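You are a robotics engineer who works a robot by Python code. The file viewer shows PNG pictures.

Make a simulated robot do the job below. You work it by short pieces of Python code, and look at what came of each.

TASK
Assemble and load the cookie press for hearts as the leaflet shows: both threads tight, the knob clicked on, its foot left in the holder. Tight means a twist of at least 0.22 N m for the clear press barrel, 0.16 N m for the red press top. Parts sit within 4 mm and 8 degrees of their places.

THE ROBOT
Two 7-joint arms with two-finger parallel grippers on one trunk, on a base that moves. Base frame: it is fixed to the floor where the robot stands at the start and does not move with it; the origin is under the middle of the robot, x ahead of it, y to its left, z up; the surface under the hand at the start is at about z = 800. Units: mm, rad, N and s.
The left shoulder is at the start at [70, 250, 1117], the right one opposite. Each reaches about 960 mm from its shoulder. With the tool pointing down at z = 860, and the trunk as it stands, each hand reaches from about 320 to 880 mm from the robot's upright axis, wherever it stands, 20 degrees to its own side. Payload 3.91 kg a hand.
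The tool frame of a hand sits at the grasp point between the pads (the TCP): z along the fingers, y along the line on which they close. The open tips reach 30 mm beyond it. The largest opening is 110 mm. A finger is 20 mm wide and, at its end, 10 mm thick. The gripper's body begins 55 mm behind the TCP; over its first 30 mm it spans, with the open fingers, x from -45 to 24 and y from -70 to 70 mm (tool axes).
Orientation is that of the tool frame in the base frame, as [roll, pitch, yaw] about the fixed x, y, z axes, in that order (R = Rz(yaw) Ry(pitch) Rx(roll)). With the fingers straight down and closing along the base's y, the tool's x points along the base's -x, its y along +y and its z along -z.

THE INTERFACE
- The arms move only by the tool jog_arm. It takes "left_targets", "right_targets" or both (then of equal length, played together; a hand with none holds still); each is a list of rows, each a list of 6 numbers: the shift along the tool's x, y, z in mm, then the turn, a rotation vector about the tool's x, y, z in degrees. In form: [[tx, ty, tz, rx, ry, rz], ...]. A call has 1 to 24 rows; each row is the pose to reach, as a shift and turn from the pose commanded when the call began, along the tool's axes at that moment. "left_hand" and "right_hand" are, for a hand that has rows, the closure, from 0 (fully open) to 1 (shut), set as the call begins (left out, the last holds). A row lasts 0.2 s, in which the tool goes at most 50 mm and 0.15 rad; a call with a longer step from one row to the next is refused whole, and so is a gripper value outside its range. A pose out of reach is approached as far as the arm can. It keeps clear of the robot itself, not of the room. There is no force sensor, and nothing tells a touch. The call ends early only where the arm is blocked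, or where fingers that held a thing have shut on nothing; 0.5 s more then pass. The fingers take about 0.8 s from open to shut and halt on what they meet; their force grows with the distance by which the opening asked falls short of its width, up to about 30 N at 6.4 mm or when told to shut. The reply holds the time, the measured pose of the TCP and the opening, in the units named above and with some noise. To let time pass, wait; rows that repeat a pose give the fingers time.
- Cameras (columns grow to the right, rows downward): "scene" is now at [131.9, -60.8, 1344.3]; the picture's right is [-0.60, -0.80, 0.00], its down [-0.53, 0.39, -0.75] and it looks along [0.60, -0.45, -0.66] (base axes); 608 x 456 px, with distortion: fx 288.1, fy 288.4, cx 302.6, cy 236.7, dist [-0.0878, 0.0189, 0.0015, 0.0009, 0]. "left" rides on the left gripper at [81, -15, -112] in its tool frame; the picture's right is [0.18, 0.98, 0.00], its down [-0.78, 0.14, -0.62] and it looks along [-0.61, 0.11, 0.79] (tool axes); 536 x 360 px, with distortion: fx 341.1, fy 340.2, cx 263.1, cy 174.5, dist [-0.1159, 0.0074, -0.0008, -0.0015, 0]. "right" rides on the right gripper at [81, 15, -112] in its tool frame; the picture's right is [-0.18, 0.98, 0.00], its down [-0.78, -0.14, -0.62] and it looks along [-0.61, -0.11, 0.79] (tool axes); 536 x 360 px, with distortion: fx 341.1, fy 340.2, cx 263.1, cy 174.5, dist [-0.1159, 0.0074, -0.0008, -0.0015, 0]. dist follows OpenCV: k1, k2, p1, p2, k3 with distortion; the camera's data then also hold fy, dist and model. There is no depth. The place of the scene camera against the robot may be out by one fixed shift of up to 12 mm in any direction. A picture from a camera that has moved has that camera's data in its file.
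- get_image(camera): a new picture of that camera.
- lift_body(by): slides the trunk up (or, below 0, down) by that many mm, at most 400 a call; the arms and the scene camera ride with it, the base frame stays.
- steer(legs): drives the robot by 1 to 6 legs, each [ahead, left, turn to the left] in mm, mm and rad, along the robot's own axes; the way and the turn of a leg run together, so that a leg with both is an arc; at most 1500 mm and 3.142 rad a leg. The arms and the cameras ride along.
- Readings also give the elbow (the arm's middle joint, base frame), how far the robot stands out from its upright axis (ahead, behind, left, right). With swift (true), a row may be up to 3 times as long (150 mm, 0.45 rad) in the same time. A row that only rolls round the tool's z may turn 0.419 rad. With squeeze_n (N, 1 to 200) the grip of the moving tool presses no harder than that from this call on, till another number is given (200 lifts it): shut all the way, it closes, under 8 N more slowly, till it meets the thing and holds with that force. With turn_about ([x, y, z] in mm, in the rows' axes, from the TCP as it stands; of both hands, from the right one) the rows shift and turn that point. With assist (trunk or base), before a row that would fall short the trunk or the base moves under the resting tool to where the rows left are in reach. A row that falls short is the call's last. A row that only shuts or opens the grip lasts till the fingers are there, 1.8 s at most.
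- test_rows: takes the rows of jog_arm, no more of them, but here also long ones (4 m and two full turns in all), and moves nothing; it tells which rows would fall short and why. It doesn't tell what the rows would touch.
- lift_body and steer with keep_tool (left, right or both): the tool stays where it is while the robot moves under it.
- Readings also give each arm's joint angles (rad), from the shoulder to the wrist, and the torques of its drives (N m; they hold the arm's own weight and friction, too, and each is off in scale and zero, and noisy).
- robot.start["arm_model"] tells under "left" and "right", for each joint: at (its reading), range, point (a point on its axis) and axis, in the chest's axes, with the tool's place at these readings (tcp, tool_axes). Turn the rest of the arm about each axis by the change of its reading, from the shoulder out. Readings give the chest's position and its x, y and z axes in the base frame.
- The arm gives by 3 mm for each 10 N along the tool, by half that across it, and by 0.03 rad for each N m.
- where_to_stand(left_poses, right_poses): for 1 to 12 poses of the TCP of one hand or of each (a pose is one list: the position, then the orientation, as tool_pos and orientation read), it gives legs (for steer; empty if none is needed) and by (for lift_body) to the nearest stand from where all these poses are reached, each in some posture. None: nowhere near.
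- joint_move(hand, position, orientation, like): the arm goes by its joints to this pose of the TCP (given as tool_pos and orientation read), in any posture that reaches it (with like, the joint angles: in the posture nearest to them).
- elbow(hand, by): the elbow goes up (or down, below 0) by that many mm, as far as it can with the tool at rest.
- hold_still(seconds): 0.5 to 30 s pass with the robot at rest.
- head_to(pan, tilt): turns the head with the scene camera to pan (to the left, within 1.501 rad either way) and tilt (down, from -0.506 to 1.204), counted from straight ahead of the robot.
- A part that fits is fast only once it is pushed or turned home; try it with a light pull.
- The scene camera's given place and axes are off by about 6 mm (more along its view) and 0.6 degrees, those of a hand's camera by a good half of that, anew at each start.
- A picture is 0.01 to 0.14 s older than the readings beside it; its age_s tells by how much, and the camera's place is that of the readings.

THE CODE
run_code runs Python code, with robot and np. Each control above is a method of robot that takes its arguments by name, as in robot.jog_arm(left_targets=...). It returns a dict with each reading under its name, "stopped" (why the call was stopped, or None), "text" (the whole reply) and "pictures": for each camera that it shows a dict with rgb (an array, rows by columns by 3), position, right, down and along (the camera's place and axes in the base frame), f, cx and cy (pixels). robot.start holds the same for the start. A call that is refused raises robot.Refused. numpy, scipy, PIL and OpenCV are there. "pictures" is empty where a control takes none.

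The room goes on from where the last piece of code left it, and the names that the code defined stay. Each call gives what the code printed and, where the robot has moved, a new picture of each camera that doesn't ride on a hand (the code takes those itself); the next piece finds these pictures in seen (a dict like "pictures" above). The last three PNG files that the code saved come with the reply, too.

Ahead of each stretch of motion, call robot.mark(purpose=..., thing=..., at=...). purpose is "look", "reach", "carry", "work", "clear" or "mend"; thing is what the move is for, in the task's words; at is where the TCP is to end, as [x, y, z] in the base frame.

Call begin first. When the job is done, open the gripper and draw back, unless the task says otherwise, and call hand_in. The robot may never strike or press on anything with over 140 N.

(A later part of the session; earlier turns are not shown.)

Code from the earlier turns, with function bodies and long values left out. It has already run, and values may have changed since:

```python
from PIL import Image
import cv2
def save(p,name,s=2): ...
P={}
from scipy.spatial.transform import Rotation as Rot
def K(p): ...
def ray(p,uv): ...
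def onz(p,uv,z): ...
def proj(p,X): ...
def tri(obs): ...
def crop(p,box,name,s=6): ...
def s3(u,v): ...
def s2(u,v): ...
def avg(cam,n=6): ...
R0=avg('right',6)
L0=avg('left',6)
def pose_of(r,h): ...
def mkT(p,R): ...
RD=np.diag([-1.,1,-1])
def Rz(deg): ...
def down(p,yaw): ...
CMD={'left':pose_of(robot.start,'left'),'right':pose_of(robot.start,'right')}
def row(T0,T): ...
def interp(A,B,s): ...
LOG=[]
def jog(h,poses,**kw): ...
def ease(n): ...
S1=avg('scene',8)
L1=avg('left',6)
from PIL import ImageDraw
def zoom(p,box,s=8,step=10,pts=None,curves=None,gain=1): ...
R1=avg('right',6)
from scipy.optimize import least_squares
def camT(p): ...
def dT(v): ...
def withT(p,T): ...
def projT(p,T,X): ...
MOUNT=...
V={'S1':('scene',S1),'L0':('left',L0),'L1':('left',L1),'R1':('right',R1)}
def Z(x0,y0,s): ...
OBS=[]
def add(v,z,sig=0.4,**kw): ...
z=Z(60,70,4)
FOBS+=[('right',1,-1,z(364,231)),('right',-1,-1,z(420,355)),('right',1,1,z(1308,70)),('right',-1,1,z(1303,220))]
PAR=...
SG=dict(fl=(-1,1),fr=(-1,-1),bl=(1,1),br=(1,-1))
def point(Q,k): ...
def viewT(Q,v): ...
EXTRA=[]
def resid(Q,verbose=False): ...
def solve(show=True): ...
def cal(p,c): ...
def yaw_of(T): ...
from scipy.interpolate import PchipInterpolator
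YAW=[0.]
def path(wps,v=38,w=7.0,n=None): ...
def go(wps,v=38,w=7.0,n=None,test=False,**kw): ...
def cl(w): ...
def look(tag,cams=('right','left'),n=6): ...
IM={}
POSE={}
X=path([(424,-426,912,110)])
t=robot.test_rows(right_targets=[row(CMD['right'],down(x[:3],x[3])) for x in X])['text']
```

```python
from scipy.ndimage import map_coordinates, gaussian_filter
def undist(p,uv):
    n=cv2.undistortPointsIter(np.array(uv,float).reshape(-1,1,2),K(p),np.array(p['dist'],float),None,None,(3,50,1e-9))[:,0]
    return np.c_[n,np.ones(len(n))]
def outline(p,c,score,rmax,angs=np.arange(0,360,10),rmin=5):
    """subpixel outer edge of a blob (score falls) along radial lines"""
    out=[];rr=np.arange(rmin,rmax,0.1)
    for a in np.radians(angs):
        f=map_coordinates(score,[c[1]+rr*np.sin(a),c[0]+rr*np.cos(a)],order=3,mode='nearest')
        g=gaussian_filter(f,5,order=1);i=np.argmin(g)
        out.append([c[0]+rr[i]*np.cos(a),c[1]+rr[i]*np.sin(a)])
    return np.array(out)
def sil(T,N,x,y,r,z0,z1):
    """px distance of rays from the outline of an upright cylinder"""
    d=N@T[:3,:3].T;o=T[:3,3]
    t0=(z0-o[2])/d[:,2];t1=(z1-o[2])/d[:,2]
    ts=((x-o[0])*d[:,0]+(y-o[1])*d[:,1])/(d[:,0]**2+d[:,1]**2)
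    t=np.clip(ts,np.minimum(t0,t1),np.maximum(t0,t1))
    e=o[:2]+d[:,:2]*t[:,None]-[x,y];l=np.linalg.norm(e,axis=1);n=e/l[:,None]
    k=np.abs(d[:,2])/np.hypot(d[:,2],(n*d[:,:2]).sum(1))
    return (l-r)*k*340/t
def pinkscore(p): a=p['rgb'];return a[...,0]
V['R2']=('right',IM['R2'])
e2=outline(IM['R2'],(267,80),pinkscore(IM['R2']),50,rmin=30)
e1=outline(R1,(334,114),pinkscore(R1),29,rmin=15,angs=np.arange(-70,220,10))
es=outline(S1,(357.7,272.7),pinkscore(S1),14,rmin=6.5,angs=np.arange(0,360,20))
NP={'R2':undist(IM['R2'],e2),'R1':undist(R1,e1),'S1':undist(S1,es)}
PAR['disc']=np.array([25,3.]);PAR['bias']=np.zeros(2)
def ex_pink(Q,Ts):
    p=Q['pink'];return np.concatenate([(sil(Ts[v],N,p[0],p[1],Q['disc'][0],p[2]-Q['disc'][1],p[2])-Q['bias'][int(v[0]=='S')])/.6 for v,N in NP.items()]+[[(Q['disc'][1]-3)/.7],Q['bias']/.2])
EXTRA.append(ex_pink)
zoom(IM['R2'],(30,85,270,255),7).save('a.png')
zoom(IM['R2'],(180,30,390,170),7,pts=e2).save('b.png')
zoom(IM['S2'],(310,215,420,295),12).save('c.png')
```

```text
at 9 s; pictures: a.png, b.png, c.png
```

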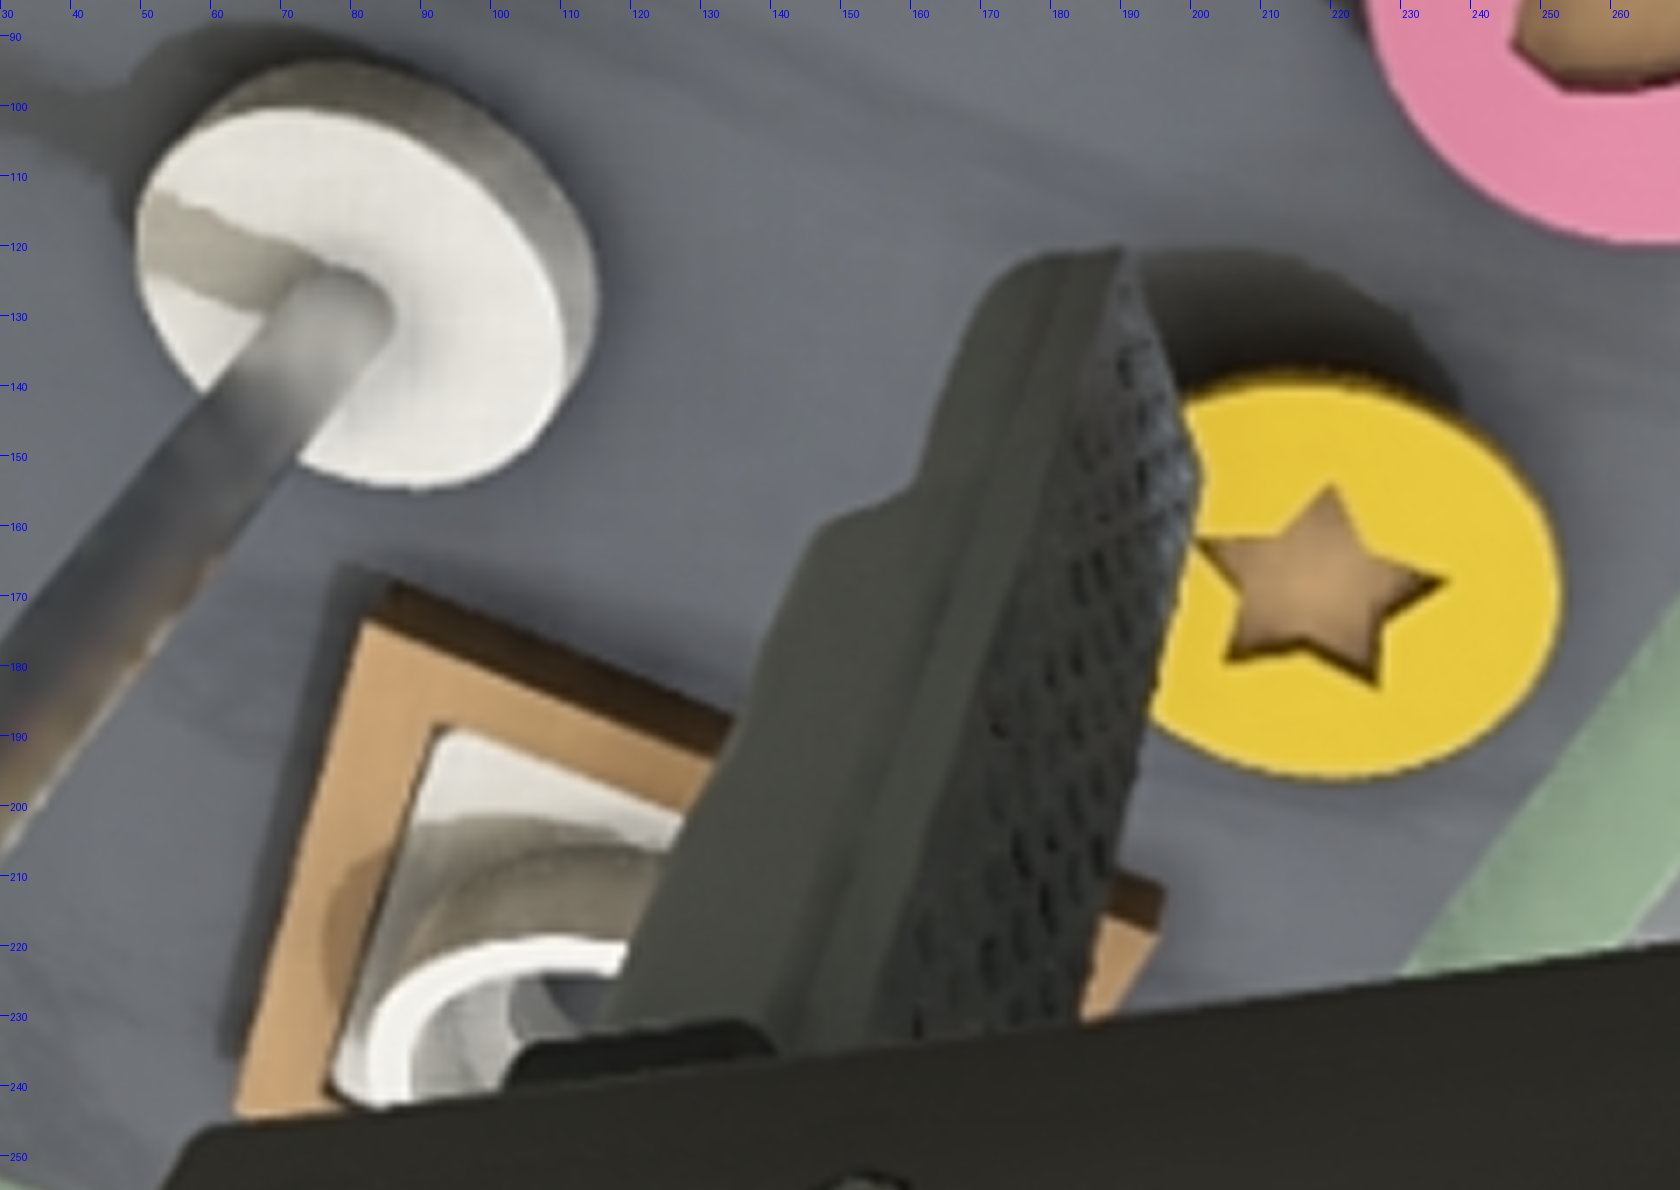

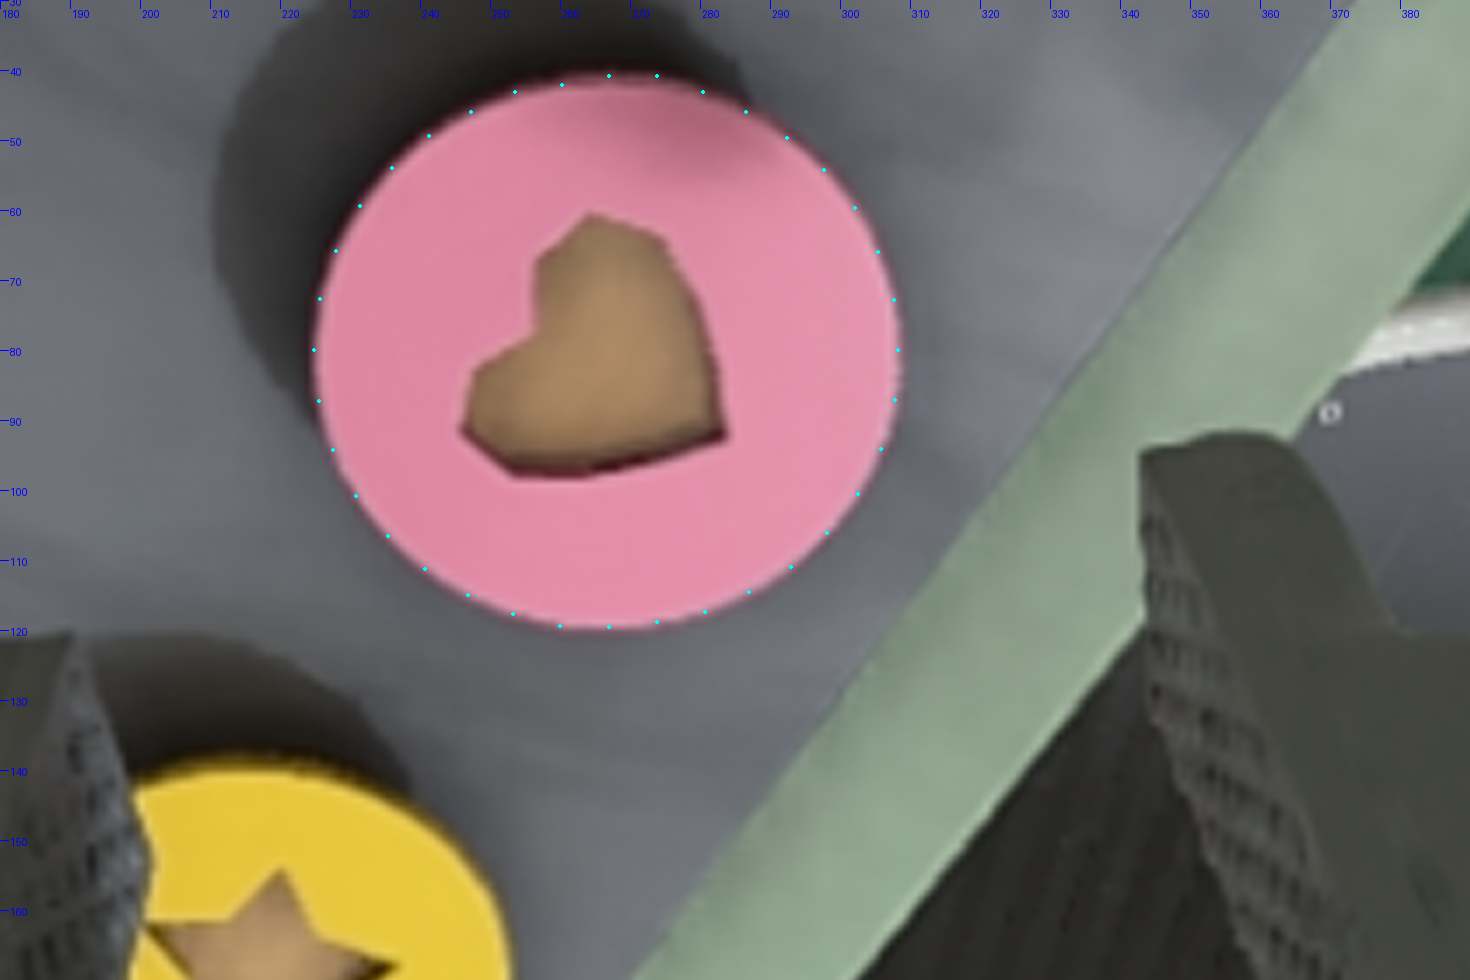

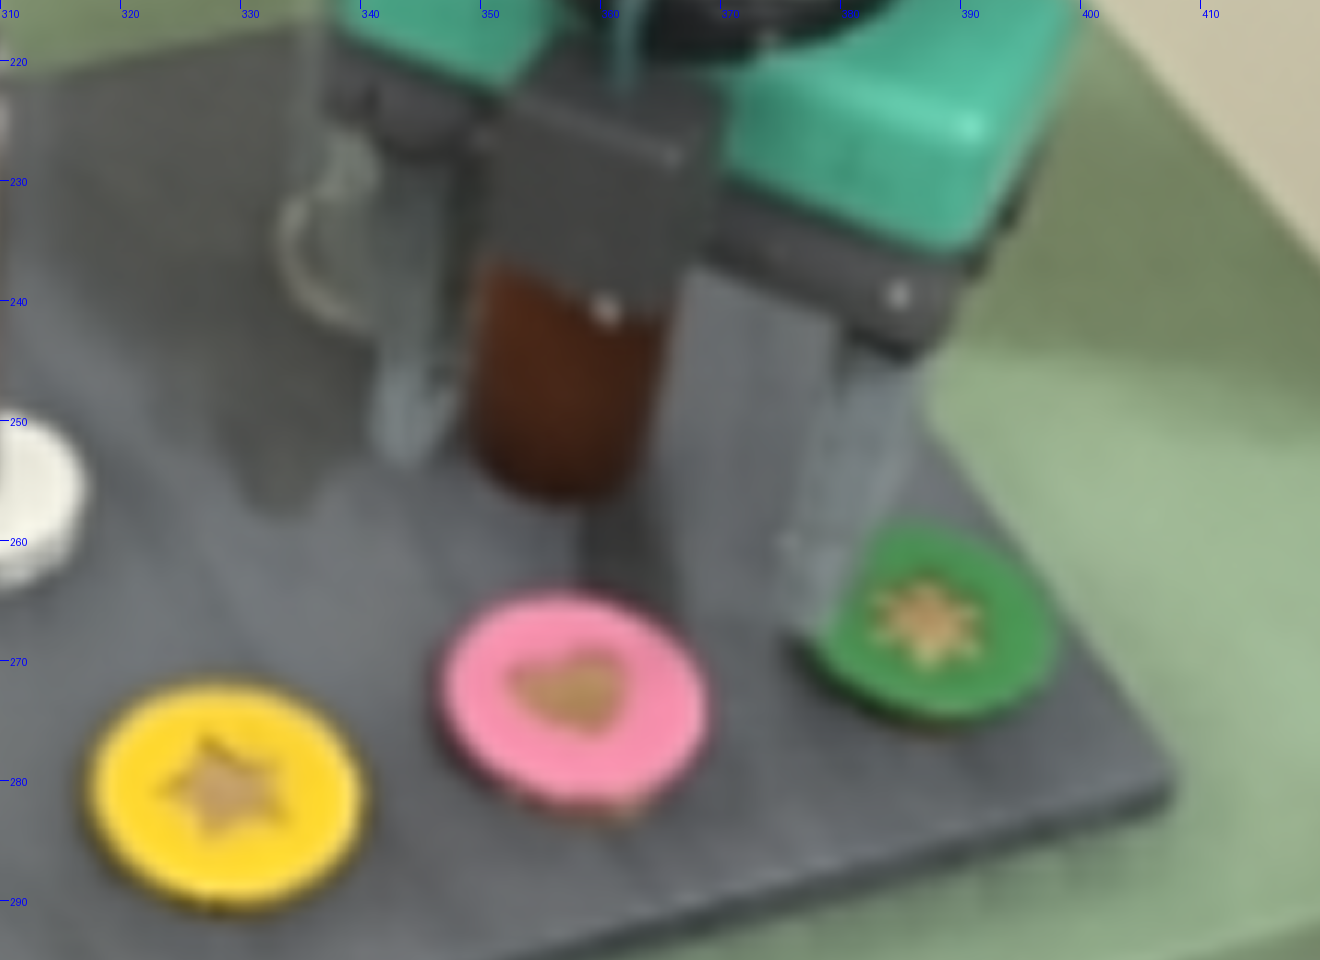

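```python
add('R2',Z(30,85,7),H_br=(366,618),H_fr=(1162,937),B_br=(393,580),B_fr=(1169,886))
add('R2',Z(30,85,7),.6,yellow=(1320,590))
PAR['heart']=np.array([415,-423.])
PAR['pldisc']=np.array([22.])
epl=outline(IM['R2'],(80,127),IM['R2']['rgb'][...,0],38,rmin=20,angs=list(range(-120,100,12))+[160])
epl1=outline(R1,(379.6,187),R1['rgb'][...,0],21,rmin=9,angs=list(range(-220,40,15)))
NPL={'R2':undist(IM['R2'],epl),'R1':undist(R1,epl1)}
F70=[((1,-1),Z(30,85,7)(1126,246)),((-1,-1),Z(30,85,7)(1206,478)),((1,1),Z(180,30,7)(1139,452))]
def ex_pink(Q,Ts):
    p=Q['pink'];o=[(sil(Ts[v],N,p[0],p[1],Q['disc'][0],p[2]-(1.5 if v[0]=='S' else 0),p[2])-Q['bias'][int(v[0]=='S')])/.5 for v,N in NP.items()]
    o+=[[(Q['disc'][1]-3)/.7],Q['bias']/.2]
    h=np.r_[Q['heart'],p[2]]
    o+=[(projT(R1,Ts['R1'],h)[0]-Z(220,40,5)(588,328))/.5,(projT(R1,Ts['R2'],h)[0]-Z(180,30,7)(729,440))/.5]
    q=Q['pl'];o+=[(sil(Ts[v],N,q[0],q[1],Q['pldisc'][0],q[2],q[2])-Q['bias'][0])/.5 for v,N in NPL.items()]
    for (sx,sy),uv in F70: o.append((projT(R1,MOUNT['right']@dT(Q['c_right']),np.array([sx*Q['fing'][0],sy*35,Q['fing'][1]]))[0]-uv)/.7)
    return np.concatenate(o)
EXTRA[:]=[ex_pink]
OBS[:]=[o for o in OBS if o[1]!='pink']
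solve()
def circ(x,y,z,r,n=48): a=np.linspace(0,2*np.pi,n,endpoint=False);return np.c_[x+r*np.cos(a),y+r*np.sin(a),np.full(n,z)]
def vp(v): return withT(V[v][1],viewT(PAR,v))
def side(p,c,w=50,z0=800,z1=900,s=12,grid=5,gain=1):
    """picture mapped on the upright plane through c that faces the camera; mm grid"""
    d=np.array(c[:2])-p['position'][:2];d/=np.linalg.norm(d);rt=np.array([d[1],-d[0]])
    u,zz=np.meshgrid(np.arange(-w,w,1/s),np.arange(z1,z0,-1/s))
    X=np.c_[c[0]+u.ravel()*rt[0],c[1]+u.ravel()*rt[1],zz.ravel()]
    uv=projT(p,camT(p),X).reshape(u.shape+(2,)).astype(np.float32)
    a=cv2.remap(p['rgb'].astype(np.float32),uv[...,0],uv[...,1],cv2.INTER_CUBIC)
    im=Image.fromarray(np.clip(a*gain,0,255).astype(np.uint8));dr=ImageDraw.Draw(im)
    for x in range(-w//grid*grid,w,grid):
        for z in range(z0//grid*grid,z1,grid):
            U,W=(x+w)*s,(z1-z)*s;k=2 if x%10==0 and z%10==0 else 1;dr.ellipse([U-k,W-k,U+k,W+k],fill='red' if x==0 else 'blue')
        if x%10==0: dr.text(((x+w)*s+2,2),str(x),fill='blue')
    for z in range(z0//10*10,z1,10): dr.text((4,(z1-z)*s-5),str(z),fill='blue')
    print('right dir',rt)
    return im
side(vp('L1'),PAR['hold'],60,795,865,14).save('a.png')
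side(vp('L1'),PAR['red'],40,800,855,14).save('b.png')
side(vp('L1'),PAR['knob'],40,800,855,14).save('c.png')
```

```text
cost 101.96664999494767 286
R1 H_br [-0.07 -0.58]
S1 M_fl [-0.95 -0.55]
R2 H_fr [-0.54 -0.41]
left -1 -1 [0.13 1.08]
left -1 1 [-0.88 -1.05]
c_scene [-9.4  -3.45  4.87 -0.46 -0.2   0.32] +- [3.84 4.18 2.2  0.35 0.31 0.18]
c_left [ 3.63  2.77  6.96  0.2  -0.09  0.19] +- [0.49 0.68 0.73 0.15 0.15 0.11]
c_right [-2.9   1.77  1.85  0.03  0.03  0.38] +- [0.44 0.78 0.7  0.16 0.14 0.11]
hold [ 521.96 -266.37  -20.38   95.21  824.73] +- [0.59 0.66 0.17 0.26 0.69]
mat [ 542.3  -378.59  -20.13  275.7   397.16  816.84] +- [1.33 0.97 0.17 2.65 1.38 0.7 ]
fing [ 9.52 28.24] +- [0.13 0.83]
red [ 681.45 -279.8   840.29] +- [1.33 1.05 1.14]
knob [ 656.5  -382.16  846.23] +- [2.65 3.05 2.04]
pl [ 543.97 -369.99  826.8   952.74] +- [0.73 0.67 0.89 1.1 ]
bar [ 548.38 -492.43  945.76] +- [1.6  2.76 1.4 ]
dough [ 485.29 -482.87  901.33] +- [2.22 0.93 2.42]
green [ 394.34 -495.2   833.23] +- [0.91 0.87 0.82]
pink [ 423.37 -424.94  833.23] +- [0.48 0.5  0.8 ]
yellow [ 445.86 -355.72  833.23] +- [0.65 0.81 0.82]
v_S1 [-0.03 -0.01  0.01 -0.01 -0.    0.01] +- [0.5  0.5  0.5  0.08 0.08 0.08]
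v_L0 [-0.14 -0.2  -0.17  0.04 -0.05  0.03] +- [0.49 0.48 0.5  0.08 0.08 0.08]
v_L1 [ 0.08 -0.14 -0.29 -0.    0.03  0.01] +- [0.47 0.46 0.5  0.07 0.08 0.08]
v_R1 [ 0.43  0.06 -0.02  0.    0.09 -0.01] +- [0.48 0.47 0.48 0.07 0.08 0.07]
disc [24.63  3.  ] +- [0.16 0.7 ]
bias [0.31 0.17] +- [0.16 0.12]
heart [ 411.95 -420.51] +- [0.55 0.57]
pldisc [21.37] +- [0.2]
v_R2 [-0.34 -0.37 -0.22  0.03 -0.07  0.04] +- [0.45 0.49 0.46 0.08 0.08 0.08]
right dir [-0.95 -0.33]
right dir [-0.78 -0.63]
right dir [-0.87 -0.49]
at 9 s; pictures: a.png, b.png, c.png
```

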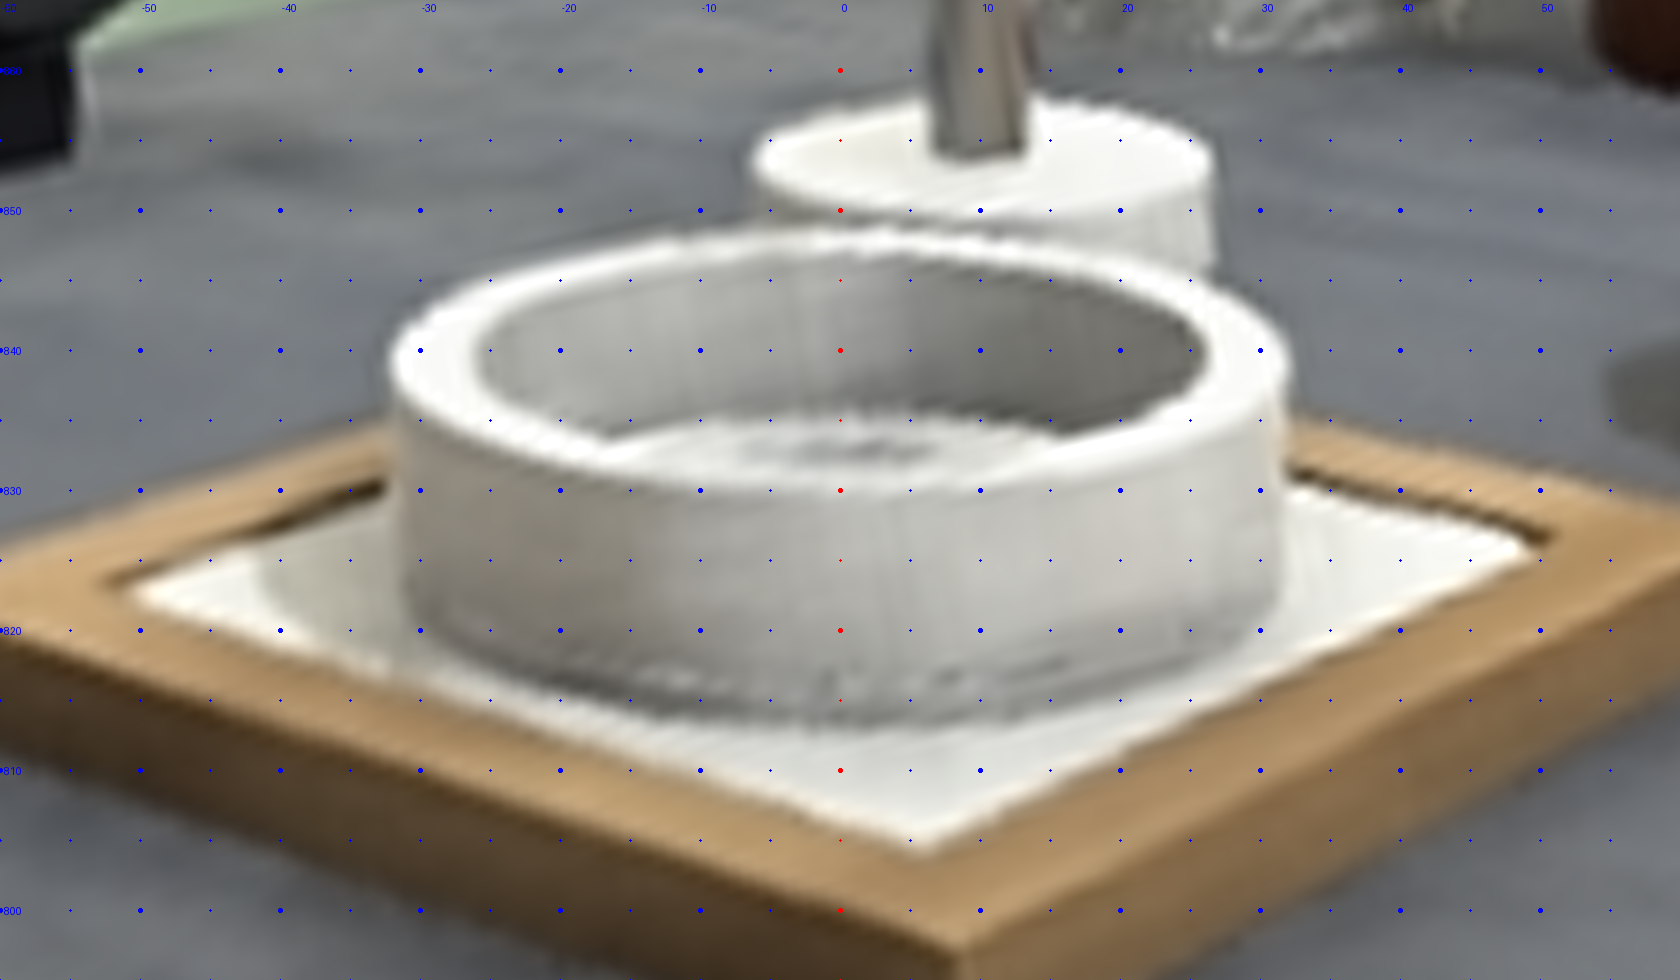

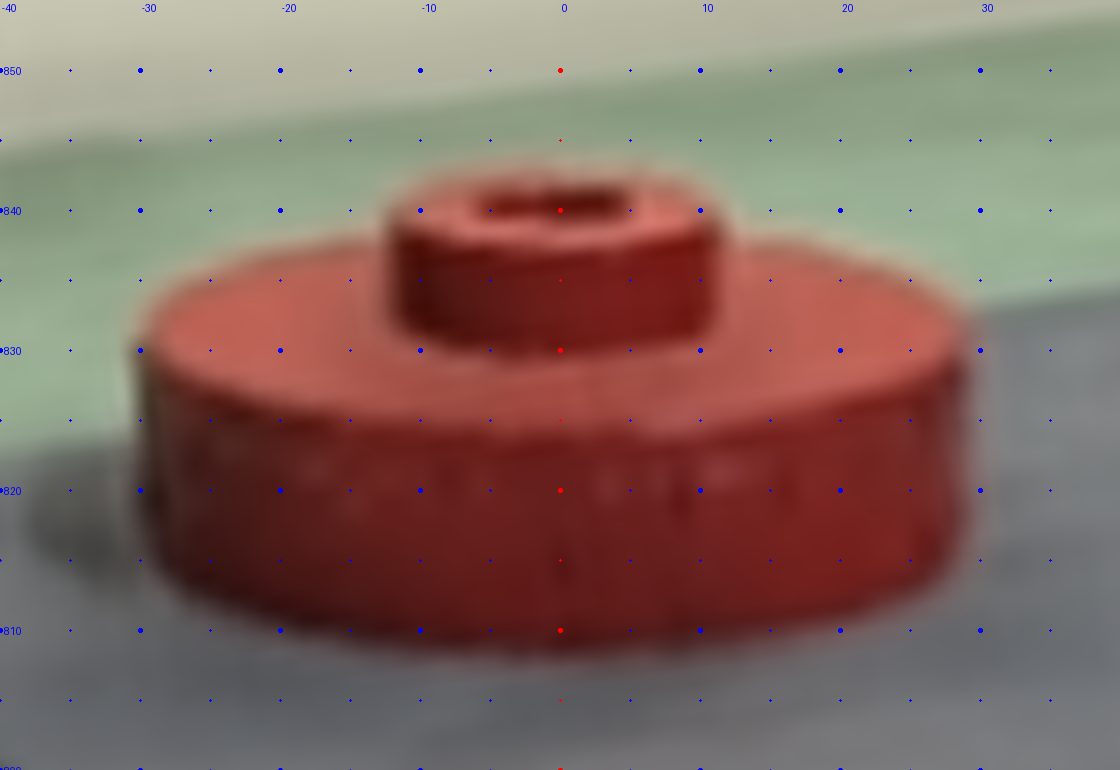

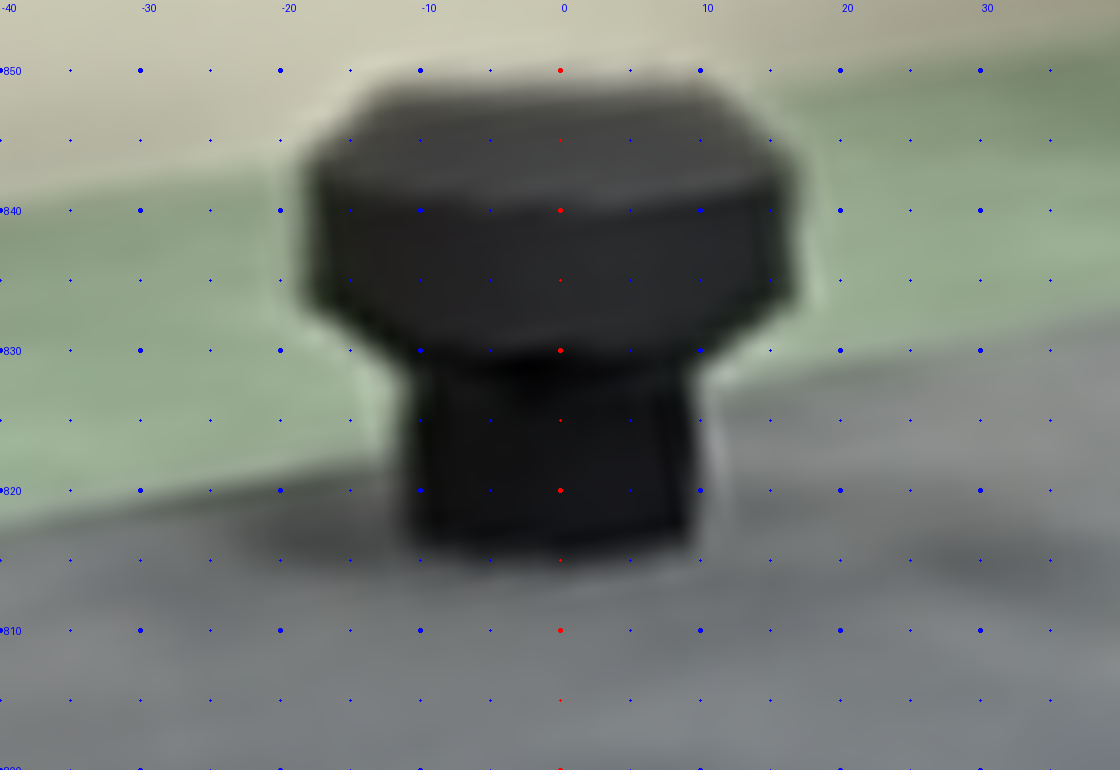

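```python
robot.mark(purpose='reach',thing='pink heart disc',at=[423.2,-424.8,856])
r=go([(423.2,-424.8,856,110)],v=16,right_hand=cl(62))
look('3',('right',))
p=cal(IM['R3'],'right')
def fitcirc(p,pts,x0,z=None,r=None):
    N=undist(p,pts);T=camT(p)
    def f(x):
        zz=x[2] if z is None else z; rr=x[3] if r is None else r
        return np.r_[sil(T,N,x[0],x[1],rr,zz,zz),1e-4*(x-x0)]
    s=least_squares(f,np.array(x0,float),loss='soft_l1',f_scale=.3);x=s.x
    if z is not None:x[2]=z
    if r is not None:x[3]=r
    return x,np.sqrt(np.mean(s.fun**2))
def edges(p,c,score,sign=-1,angs=np.arange(0,360,10),w=2.0):
    """edge points near a level circle c=(x,y,z,r); sign -1: score falls outward"""
    out=[];rr=np.arange(c[3]-w,c[3]+w,0.04)
    for a in np.radians(angs):
        uv=projT(p,camT(p),np.c_[c[0]+rr*np.cos(a),c[1]+rr*np.sin(a),np.full(len(rr),c[2])])
        f=map_coordinates(score,[uv[:,1],uv[:,0]],order=3,mode='nearest')
        out.append(uv[np.argmax(sign*gaussian_filter(f,4,order=1,mode='nearest'))])
    return np.array(out)
c=[423.4,-425,833.2,24.7]
e=edges(p,c,pinkscore(p),w=3)
print(fitcirc(p,e,c,r=24.78),fitcirc(p,e,c,z=833.2))
zoom(p,(150,50,390,210),6,pts=e).save('a.png')
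```

```text
right t 10.0 stopped None pos [ 422.4 -424.1  856.6] err [-0.8  0.7  0.6] rot err [ 0.07 -0.19  0.21] w 62.0
   q [ 0.28  1.31 -0.34  2.17  1.33 -1.66 -1.26] tau [11.92 16.43  9.17  3.22  0.06  0.08  0.19]
(array([ 423.23, -427.31,  832.15,   24.78]), np.float64(0.2558470238801597)) (array([ 423.36, -427.91,  833.2 ,   24.59]), np.float64(0.2558470260587954))
at 10 s; pictures: scene, a.png
```

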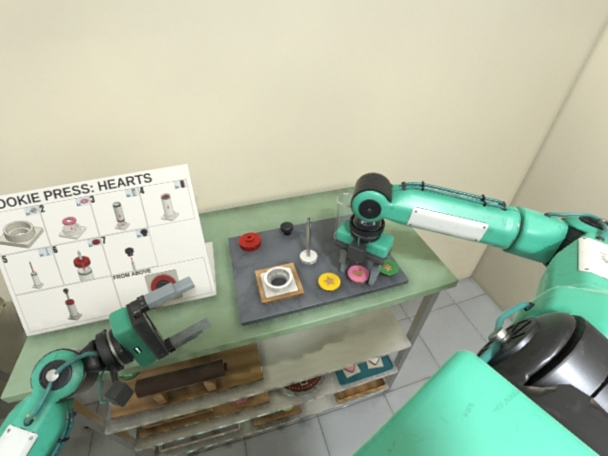

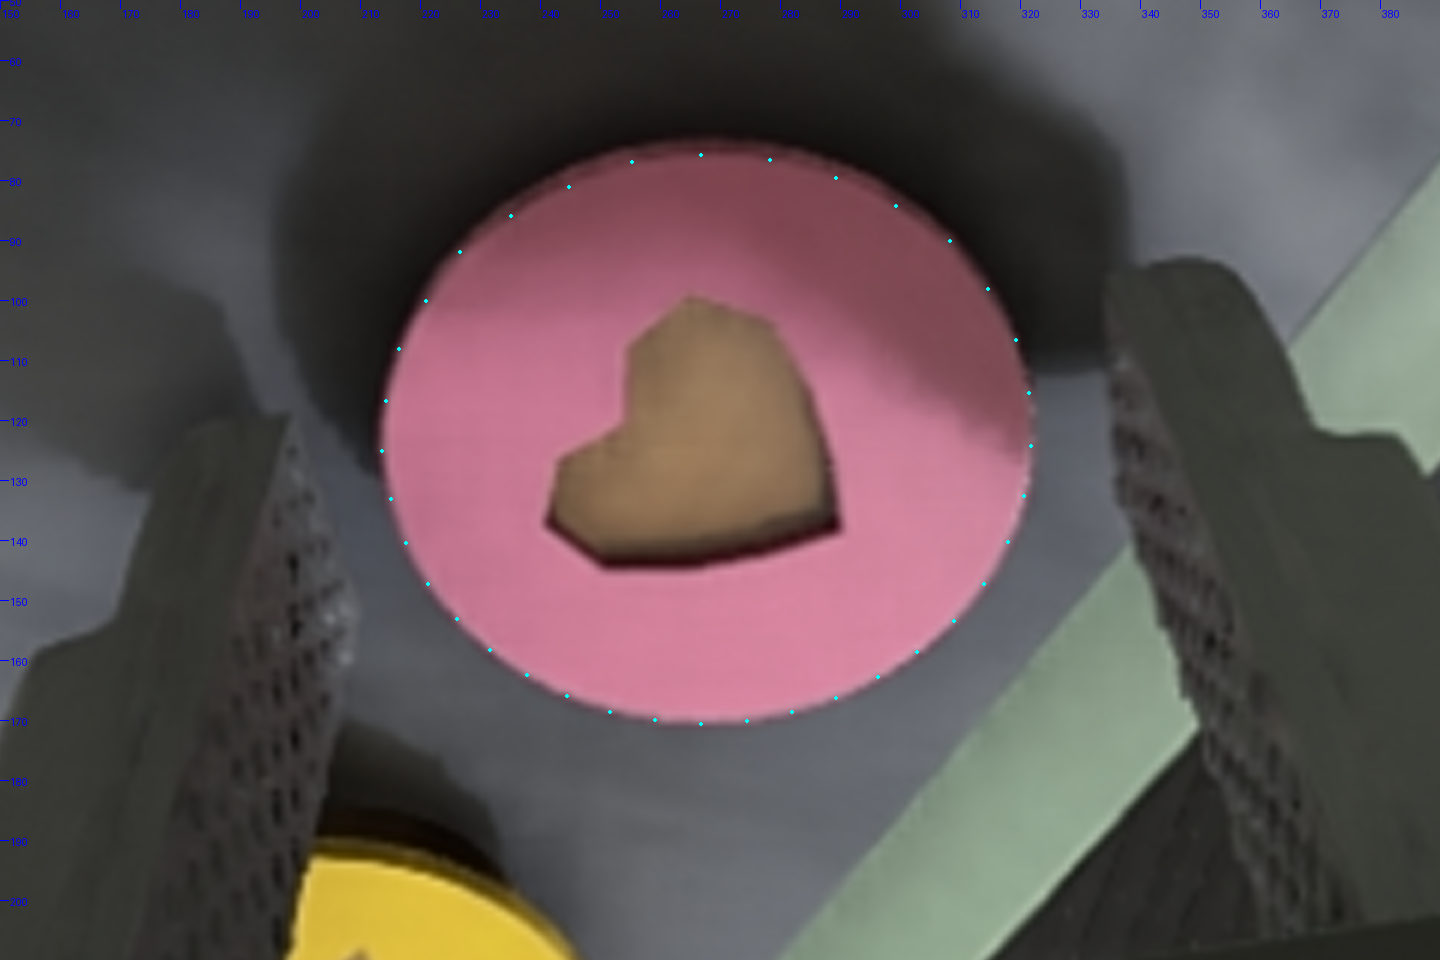

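```python
def vec(T): return np.r_[T[:3,3],np.degrees(Rot.from_matrix(T[:3,:3]).as_rotvec())]
for p,r_ in ((R0,robot.start),(R1,LOG[0]),(IM['R2'],LOG[1]),(IM['R3'],LOG[2])):
    Tt=camT(p)@np.linalg.inv(MOUNT['right'])
    print(vec(np.linalg.inv(pose_of(r_,'right'))@Tt),Tt[:3,3])
for p,r_ in ((L0,robot.start),(L1,LOG[0]),(IM['L2'],LOG[1])):
    Tt=camT(p)@np.linalg.inv(MOUNT['left'])
    print('L',vec(np.linalg.inv(pose_of(r_,'left'))@Tt),Tt[:3,3])
print(LOG[-1]['pictures'].keys())
AM=robot.start['arm_model']
def fk(h,q,r_):
    m=AM[h];T=np.eye(4)
    for i in range(7):
        R=Rot.from_rotvec(np.array(m['axis'][i])*(q[i]-m['at'][i])).as_matrix();pt=np.array(m['point'][i]);T=T@mkT(pt-R@pt,R)
    C=mkT(r_['chest position'],np.array(r_['chest axes']).T)
    return C@T@mkT(m['tcp'],np.array(m['tool_axes']).T)
for r_ in [robot.start]+LOG: print('fk',fk('right',r_['right_joint angles'],r_)[:3,3],r_['right_tool_pos'],r_['chest position'])
V['R3']=('right',IM['R3']);NP['R3']=undist(IM['R3'],e)
solve()
```

```text
[-0.03  0.1  -0.44 -0.06 -0.03 -0.03] [ 314.33 -484.1  1054.34]
[-0.01  0.11 -0.44 -0.12  0.03 -0.04] [ 314.12 -484.29 1054.14]
[-1.43  1.44 -0.8  -0.1  -0.1   0.03] [ 422.55 -425.45  913.6 ]
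[ 2.19  0.54 -0.02 -0.12 -0.07 -0.  ] [ 422.65 -426.34  856.62]
L [ 0.41  0.06  1.25 -0.05  0.05 -0.03] [ 499.59  -29.94 1111.65]
L [-0.59  0.79 -0.58  0.05 -0.08  0.08] [488.89 -59.12 924.71]
L [-0.54  0.8  -0.64  0.06 -0.06  0.06] [488.84 -59.06 924.7 ]
dict_keys([])
fk [ 312.63 -483.71 1055.19] [314.3, -484.2, 1053.9] [3.3, -2.8, 1115.9]
fk [ 312.7  -483.38 1056.51] [314.1, -484.4, 1053.7] [2.8, -1.0, 1116.7]
fk [ 421.16 -424.36  914.68] [424.4, -426.3, 912.8] [3.4, -1.2, 1117.0]
fk [ 420.88 -421.81  857.89] [422.4, -424.1, 856.6] [3.4, -1.2, 1117.0]
cost 111.81145650341786 328
S1 M_fl [-0.96 -0.54]
R2 H_fr [-0.52 -0.38]
left -1 -1 [0.08 1.06]
left -1 1 [-0.88 -1.08]
c_scene [-9.   -3.53  4.03 -0.46 -0.21  0.33] +- [3.83 4.18 2.2  0.35 0.31 0.18]
c_left [ 3.54  3.17  6.49  0.21 -0.06  0.2 ] +- [0.49 0.67 0.73 0.15 0.14 0.11]
c_right [-2.9   2.47  1.45  0.14  0.01  0.41] +- [0.42 0.76 0.69 0.15 0.13 0.11]
hold [ 522.29 -266.87  -20.39   95.49  824.09] +- [0.53 0.65 0.16 0.26 0.69]
mat [ 542.66 -379.31  -20.15  276.45  398.02  816.18] +- [1.31 0.98 0.17 2.65 1.38 0.7 ]
fing [ 9.51 27.61] +- [0.13 0.84]
red [ 682.27 -280.34  839.65] +- [1.28 1.05 1.14]
knob [ 657.23 -383.01  845.57] +- [2.63 3.06 2.05]
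pl [ 544.31 -370.69  826.18  952.47] +- [0.66 0.67 0.9  1.1 ]
bar [ 548.72 -493.51  945.39] +- [1.55 2.77 1.4 ]
dough [ 485.39 -483.74  901.07] +- [2.2  0.93 2.43]
green [ 394.26 -496.06  832.76] +- [0.87 0.88 0.82]
pink [ 423.34 -425.7   832.76] +- [0.39 0.5  0.79]
yellow [ 445.94 -356.4   832.75] +- [0.58 0.81 0.82]
v_S1 [-0.02 -0.01  0.01 -0.01 -0.    0.01] +- [0.5  0.5  0.5  0.08 0.08 0.08]
v_L0 [-0.14 -0.19 -0.17  0.04 -0.05  0.03] +- [0.49 0.48 0.5  0.08 0.08 0.08]
v_L1 [ 0.17 -0.15 -0.26 -0.    0.04  0.02] +- [0.48 0.46 0.49 0.07 0.08 0.08]
v_R1 [ 0.03  0.01 -0.06  0.    0.03 -0.03] +- [0.44 0.46 0.48 0.07 0.07 0.07]
disc [24.73  3.  ] +- [0.15 0.7 ]
bias [0.28 0.16] +- [0.15 0.12]
heart [ 411.9  -421.23] +- [0.47 0.57]
pldisc [21.42] +- [0.19]
v_R2 [-0.22 -1.23 -0.41  0.07 -0.05  0.06] +- [0.38 0.61 0.41 0.09 0.08 0.08]
v_R3 [-0.32  1.16  0.33 -0.05 -0.01  0.  ] +- [0.38 0.61 0.42 0.08 0.08 0.08]
at 10 s; pictures: none, as the robot has not moved
```

```python
def hold(n=1,**kw): return jog('right',[CMD['right'].copy() for i in range(n)],**kw)
r=hold(right_hand=1,squeeze_n=12)
def toolview(p): return withT(p,MOUNT['right']@dT(PAR['c_right']))
def cmdview(p,T=None):
    """the right camera placed by the commanded position and the mean measured orientation"""
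    Tt=camT(p)@np.linalg.inv(MOUNT['right'])
    Tt[:3,3]=(CMD['right'] if T is None else T)[:3,3]
    return withT(p,Tt@MOUNT['right']@dT(PAR['c_right']))
if 44<r['right_width']<52:
    robot.mark(purpose='carry',thing='pink heart disc',at=[522,-266,869])
    r=go([(425,-422,885,110),(490,-320,900,110),(521.9,-265.7,882,110)],v=26)
    look('4');zoom(IM['R4'],(110,10,430,220),5).save('a.png')
    LC=lambda p:withT(p,viewT(PAR,'L1'))
    side(LC(IM['L4']),PAR['hold'],60,815,885,14).save('b.png')
```

```text
right t 11.0 stopped None pos [ 422.5 -424.2  857. ] err [-0.7  0.6  1. ] rot err [ 0.09 -0.25  0.21] w 49.2
   q [ 0.28  1.32 -0.34  2.17  1.33 -1.66 -1.26] tau [12.19 15.94  9.2   2.85 -0.01 -0.01  0.19]
right t 13.2 stopped None pos [ 522.  -265.1  884.4] err [0.1 0.6 2.4] rot err [ 0.07 -0.19  0.21] w 49.1
   q [ 1.03  0.9  -1.01  2.    1.32 -1.81 -0.94] tau [20.04  4.27  9.72  2.79 -0.13  0.07  0.15]
right dir [-0.95 -0.32]
at 13 s; pictures: scene, a.png, b.png
```

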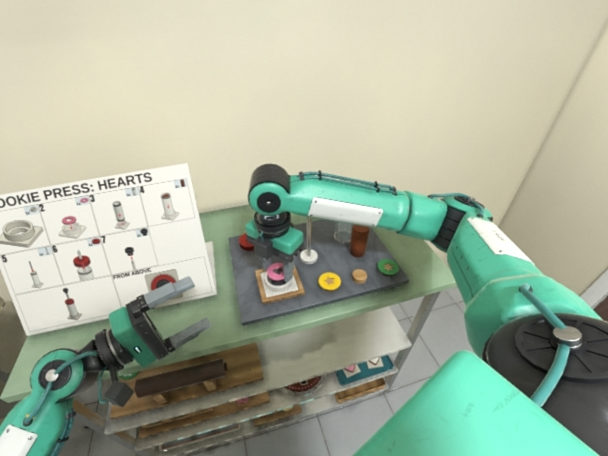

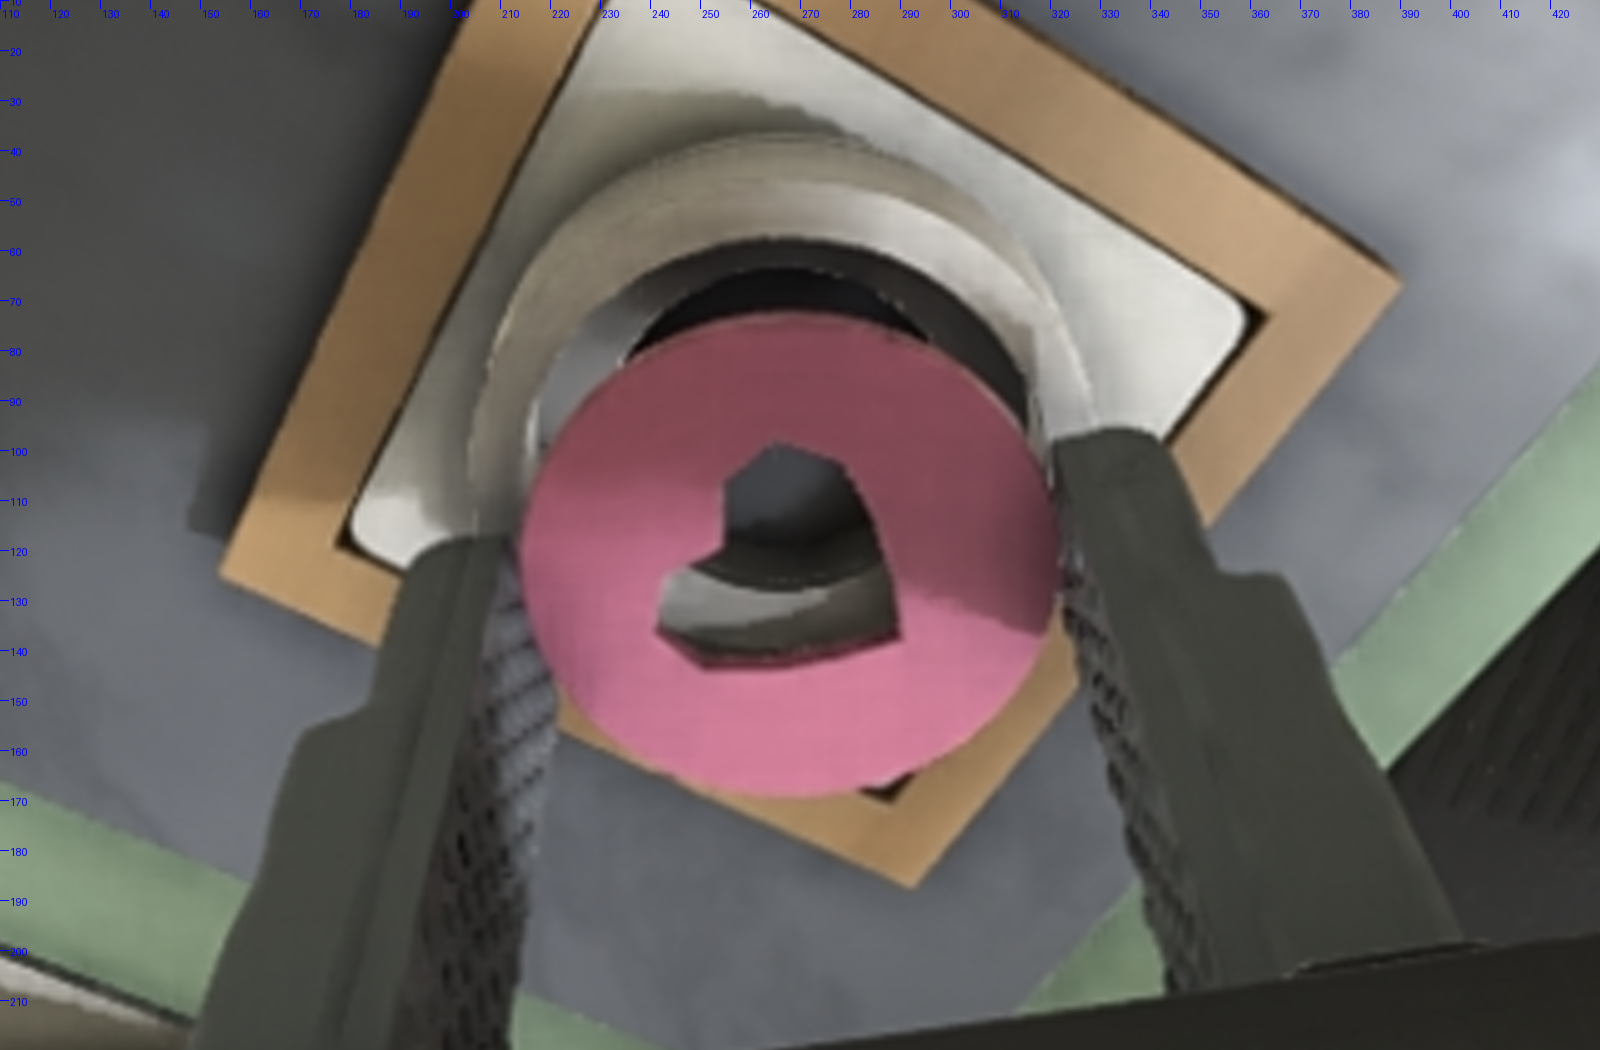

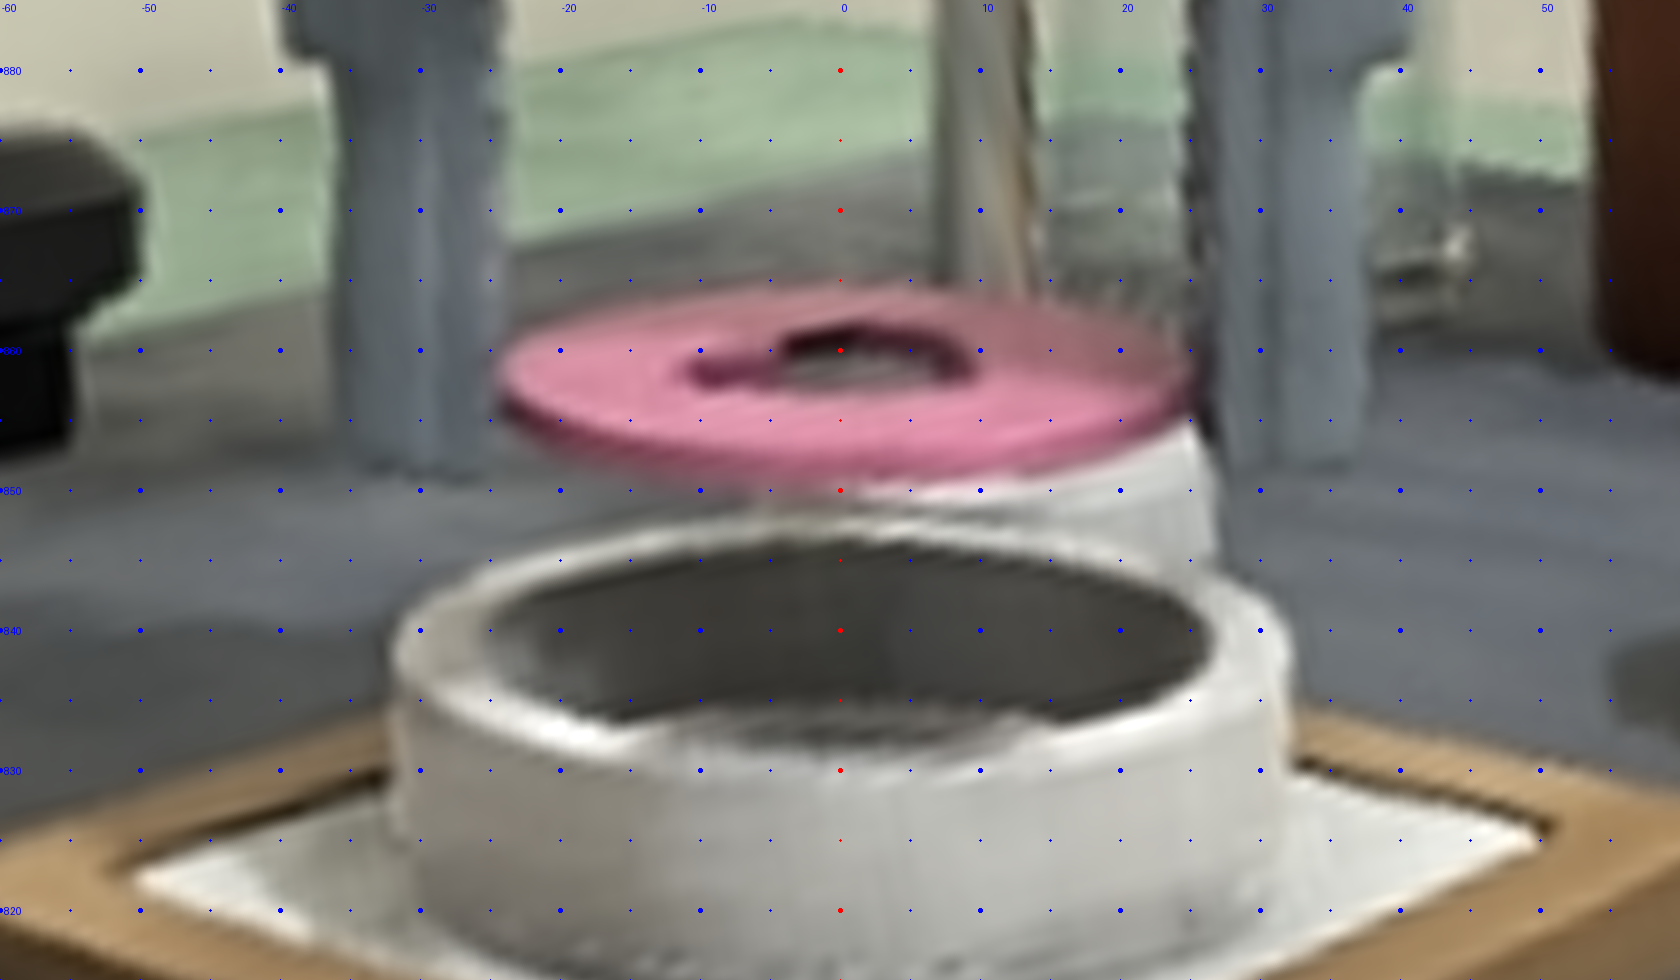

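```python
p=cmdview(IM['R4'])
c=[522.3,-267,858,24.8]
e=edges(p,c,p['rgb'][...,0]-p['rgb'][...,1],w=3,angs=np.arange(0,220,10))
print('disc',fitcirc(p,e,c,z=858))
e=edges(p,c,p['rgb'][...,0]-p['rgb'][...,1],w=3,angs=np.arange(220,360,10))
print('disc bottom',fitcirc(p,e,c,z=855.5,r=24.8))
g=p['rgb'].mean(2)
c=[522.3,-267,839.2,26.3]
ei=edges(p,c,g,+1,w=2,angs=np.arange(-150,-45,8));print('bore',fitcirc(p,ei,c,z=839.2,r=26.3))
z=Z(110,10,5)
Hs=[onz(p,z(*uv),824.1) for uv in ((218,574),(1404,286),(913,889))];print(Hs,(Hs[0]+Hs[1])/2,np.linalg.norm(Hs[0]-Hs[1])/2**.5)
print('heart',onz(p,z(902,640),858)-CMD['right'][:3,3])
zoom(p,(170,20,370,190),7,pts=np.vstack([proj(p,circ(522.3,-266.9,839.2,26.3)),proj(p,circ(522.3,-266.9,839.2,31.7))]),gain=1.3).save('a.png')
```

```text
disc (array([ 522.67, -267.09,  858.  ,   24.67]), np.float64(0.6064257852437231))
disc bottom (array([ 522.63, -267.  ,  855.5 ,   24.8 ]), np.float64(0.2697468060602734))
bore (array([ 523.01, -266.56,  839.2 ,   26.3 ]), np.float64(0.4011056327671409))
[array([ 583.83, -238.35,  824.1 ]), array([ 462.06, -294.25,  824.1 ]), array([ 494.85, -205.55,  824.1 ])] [ 522.95 -266.3   824.1 ] 94.74053732813114
heart [-10.68   2.98 -24.  ]
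at 13 s; pictures: a.png
```

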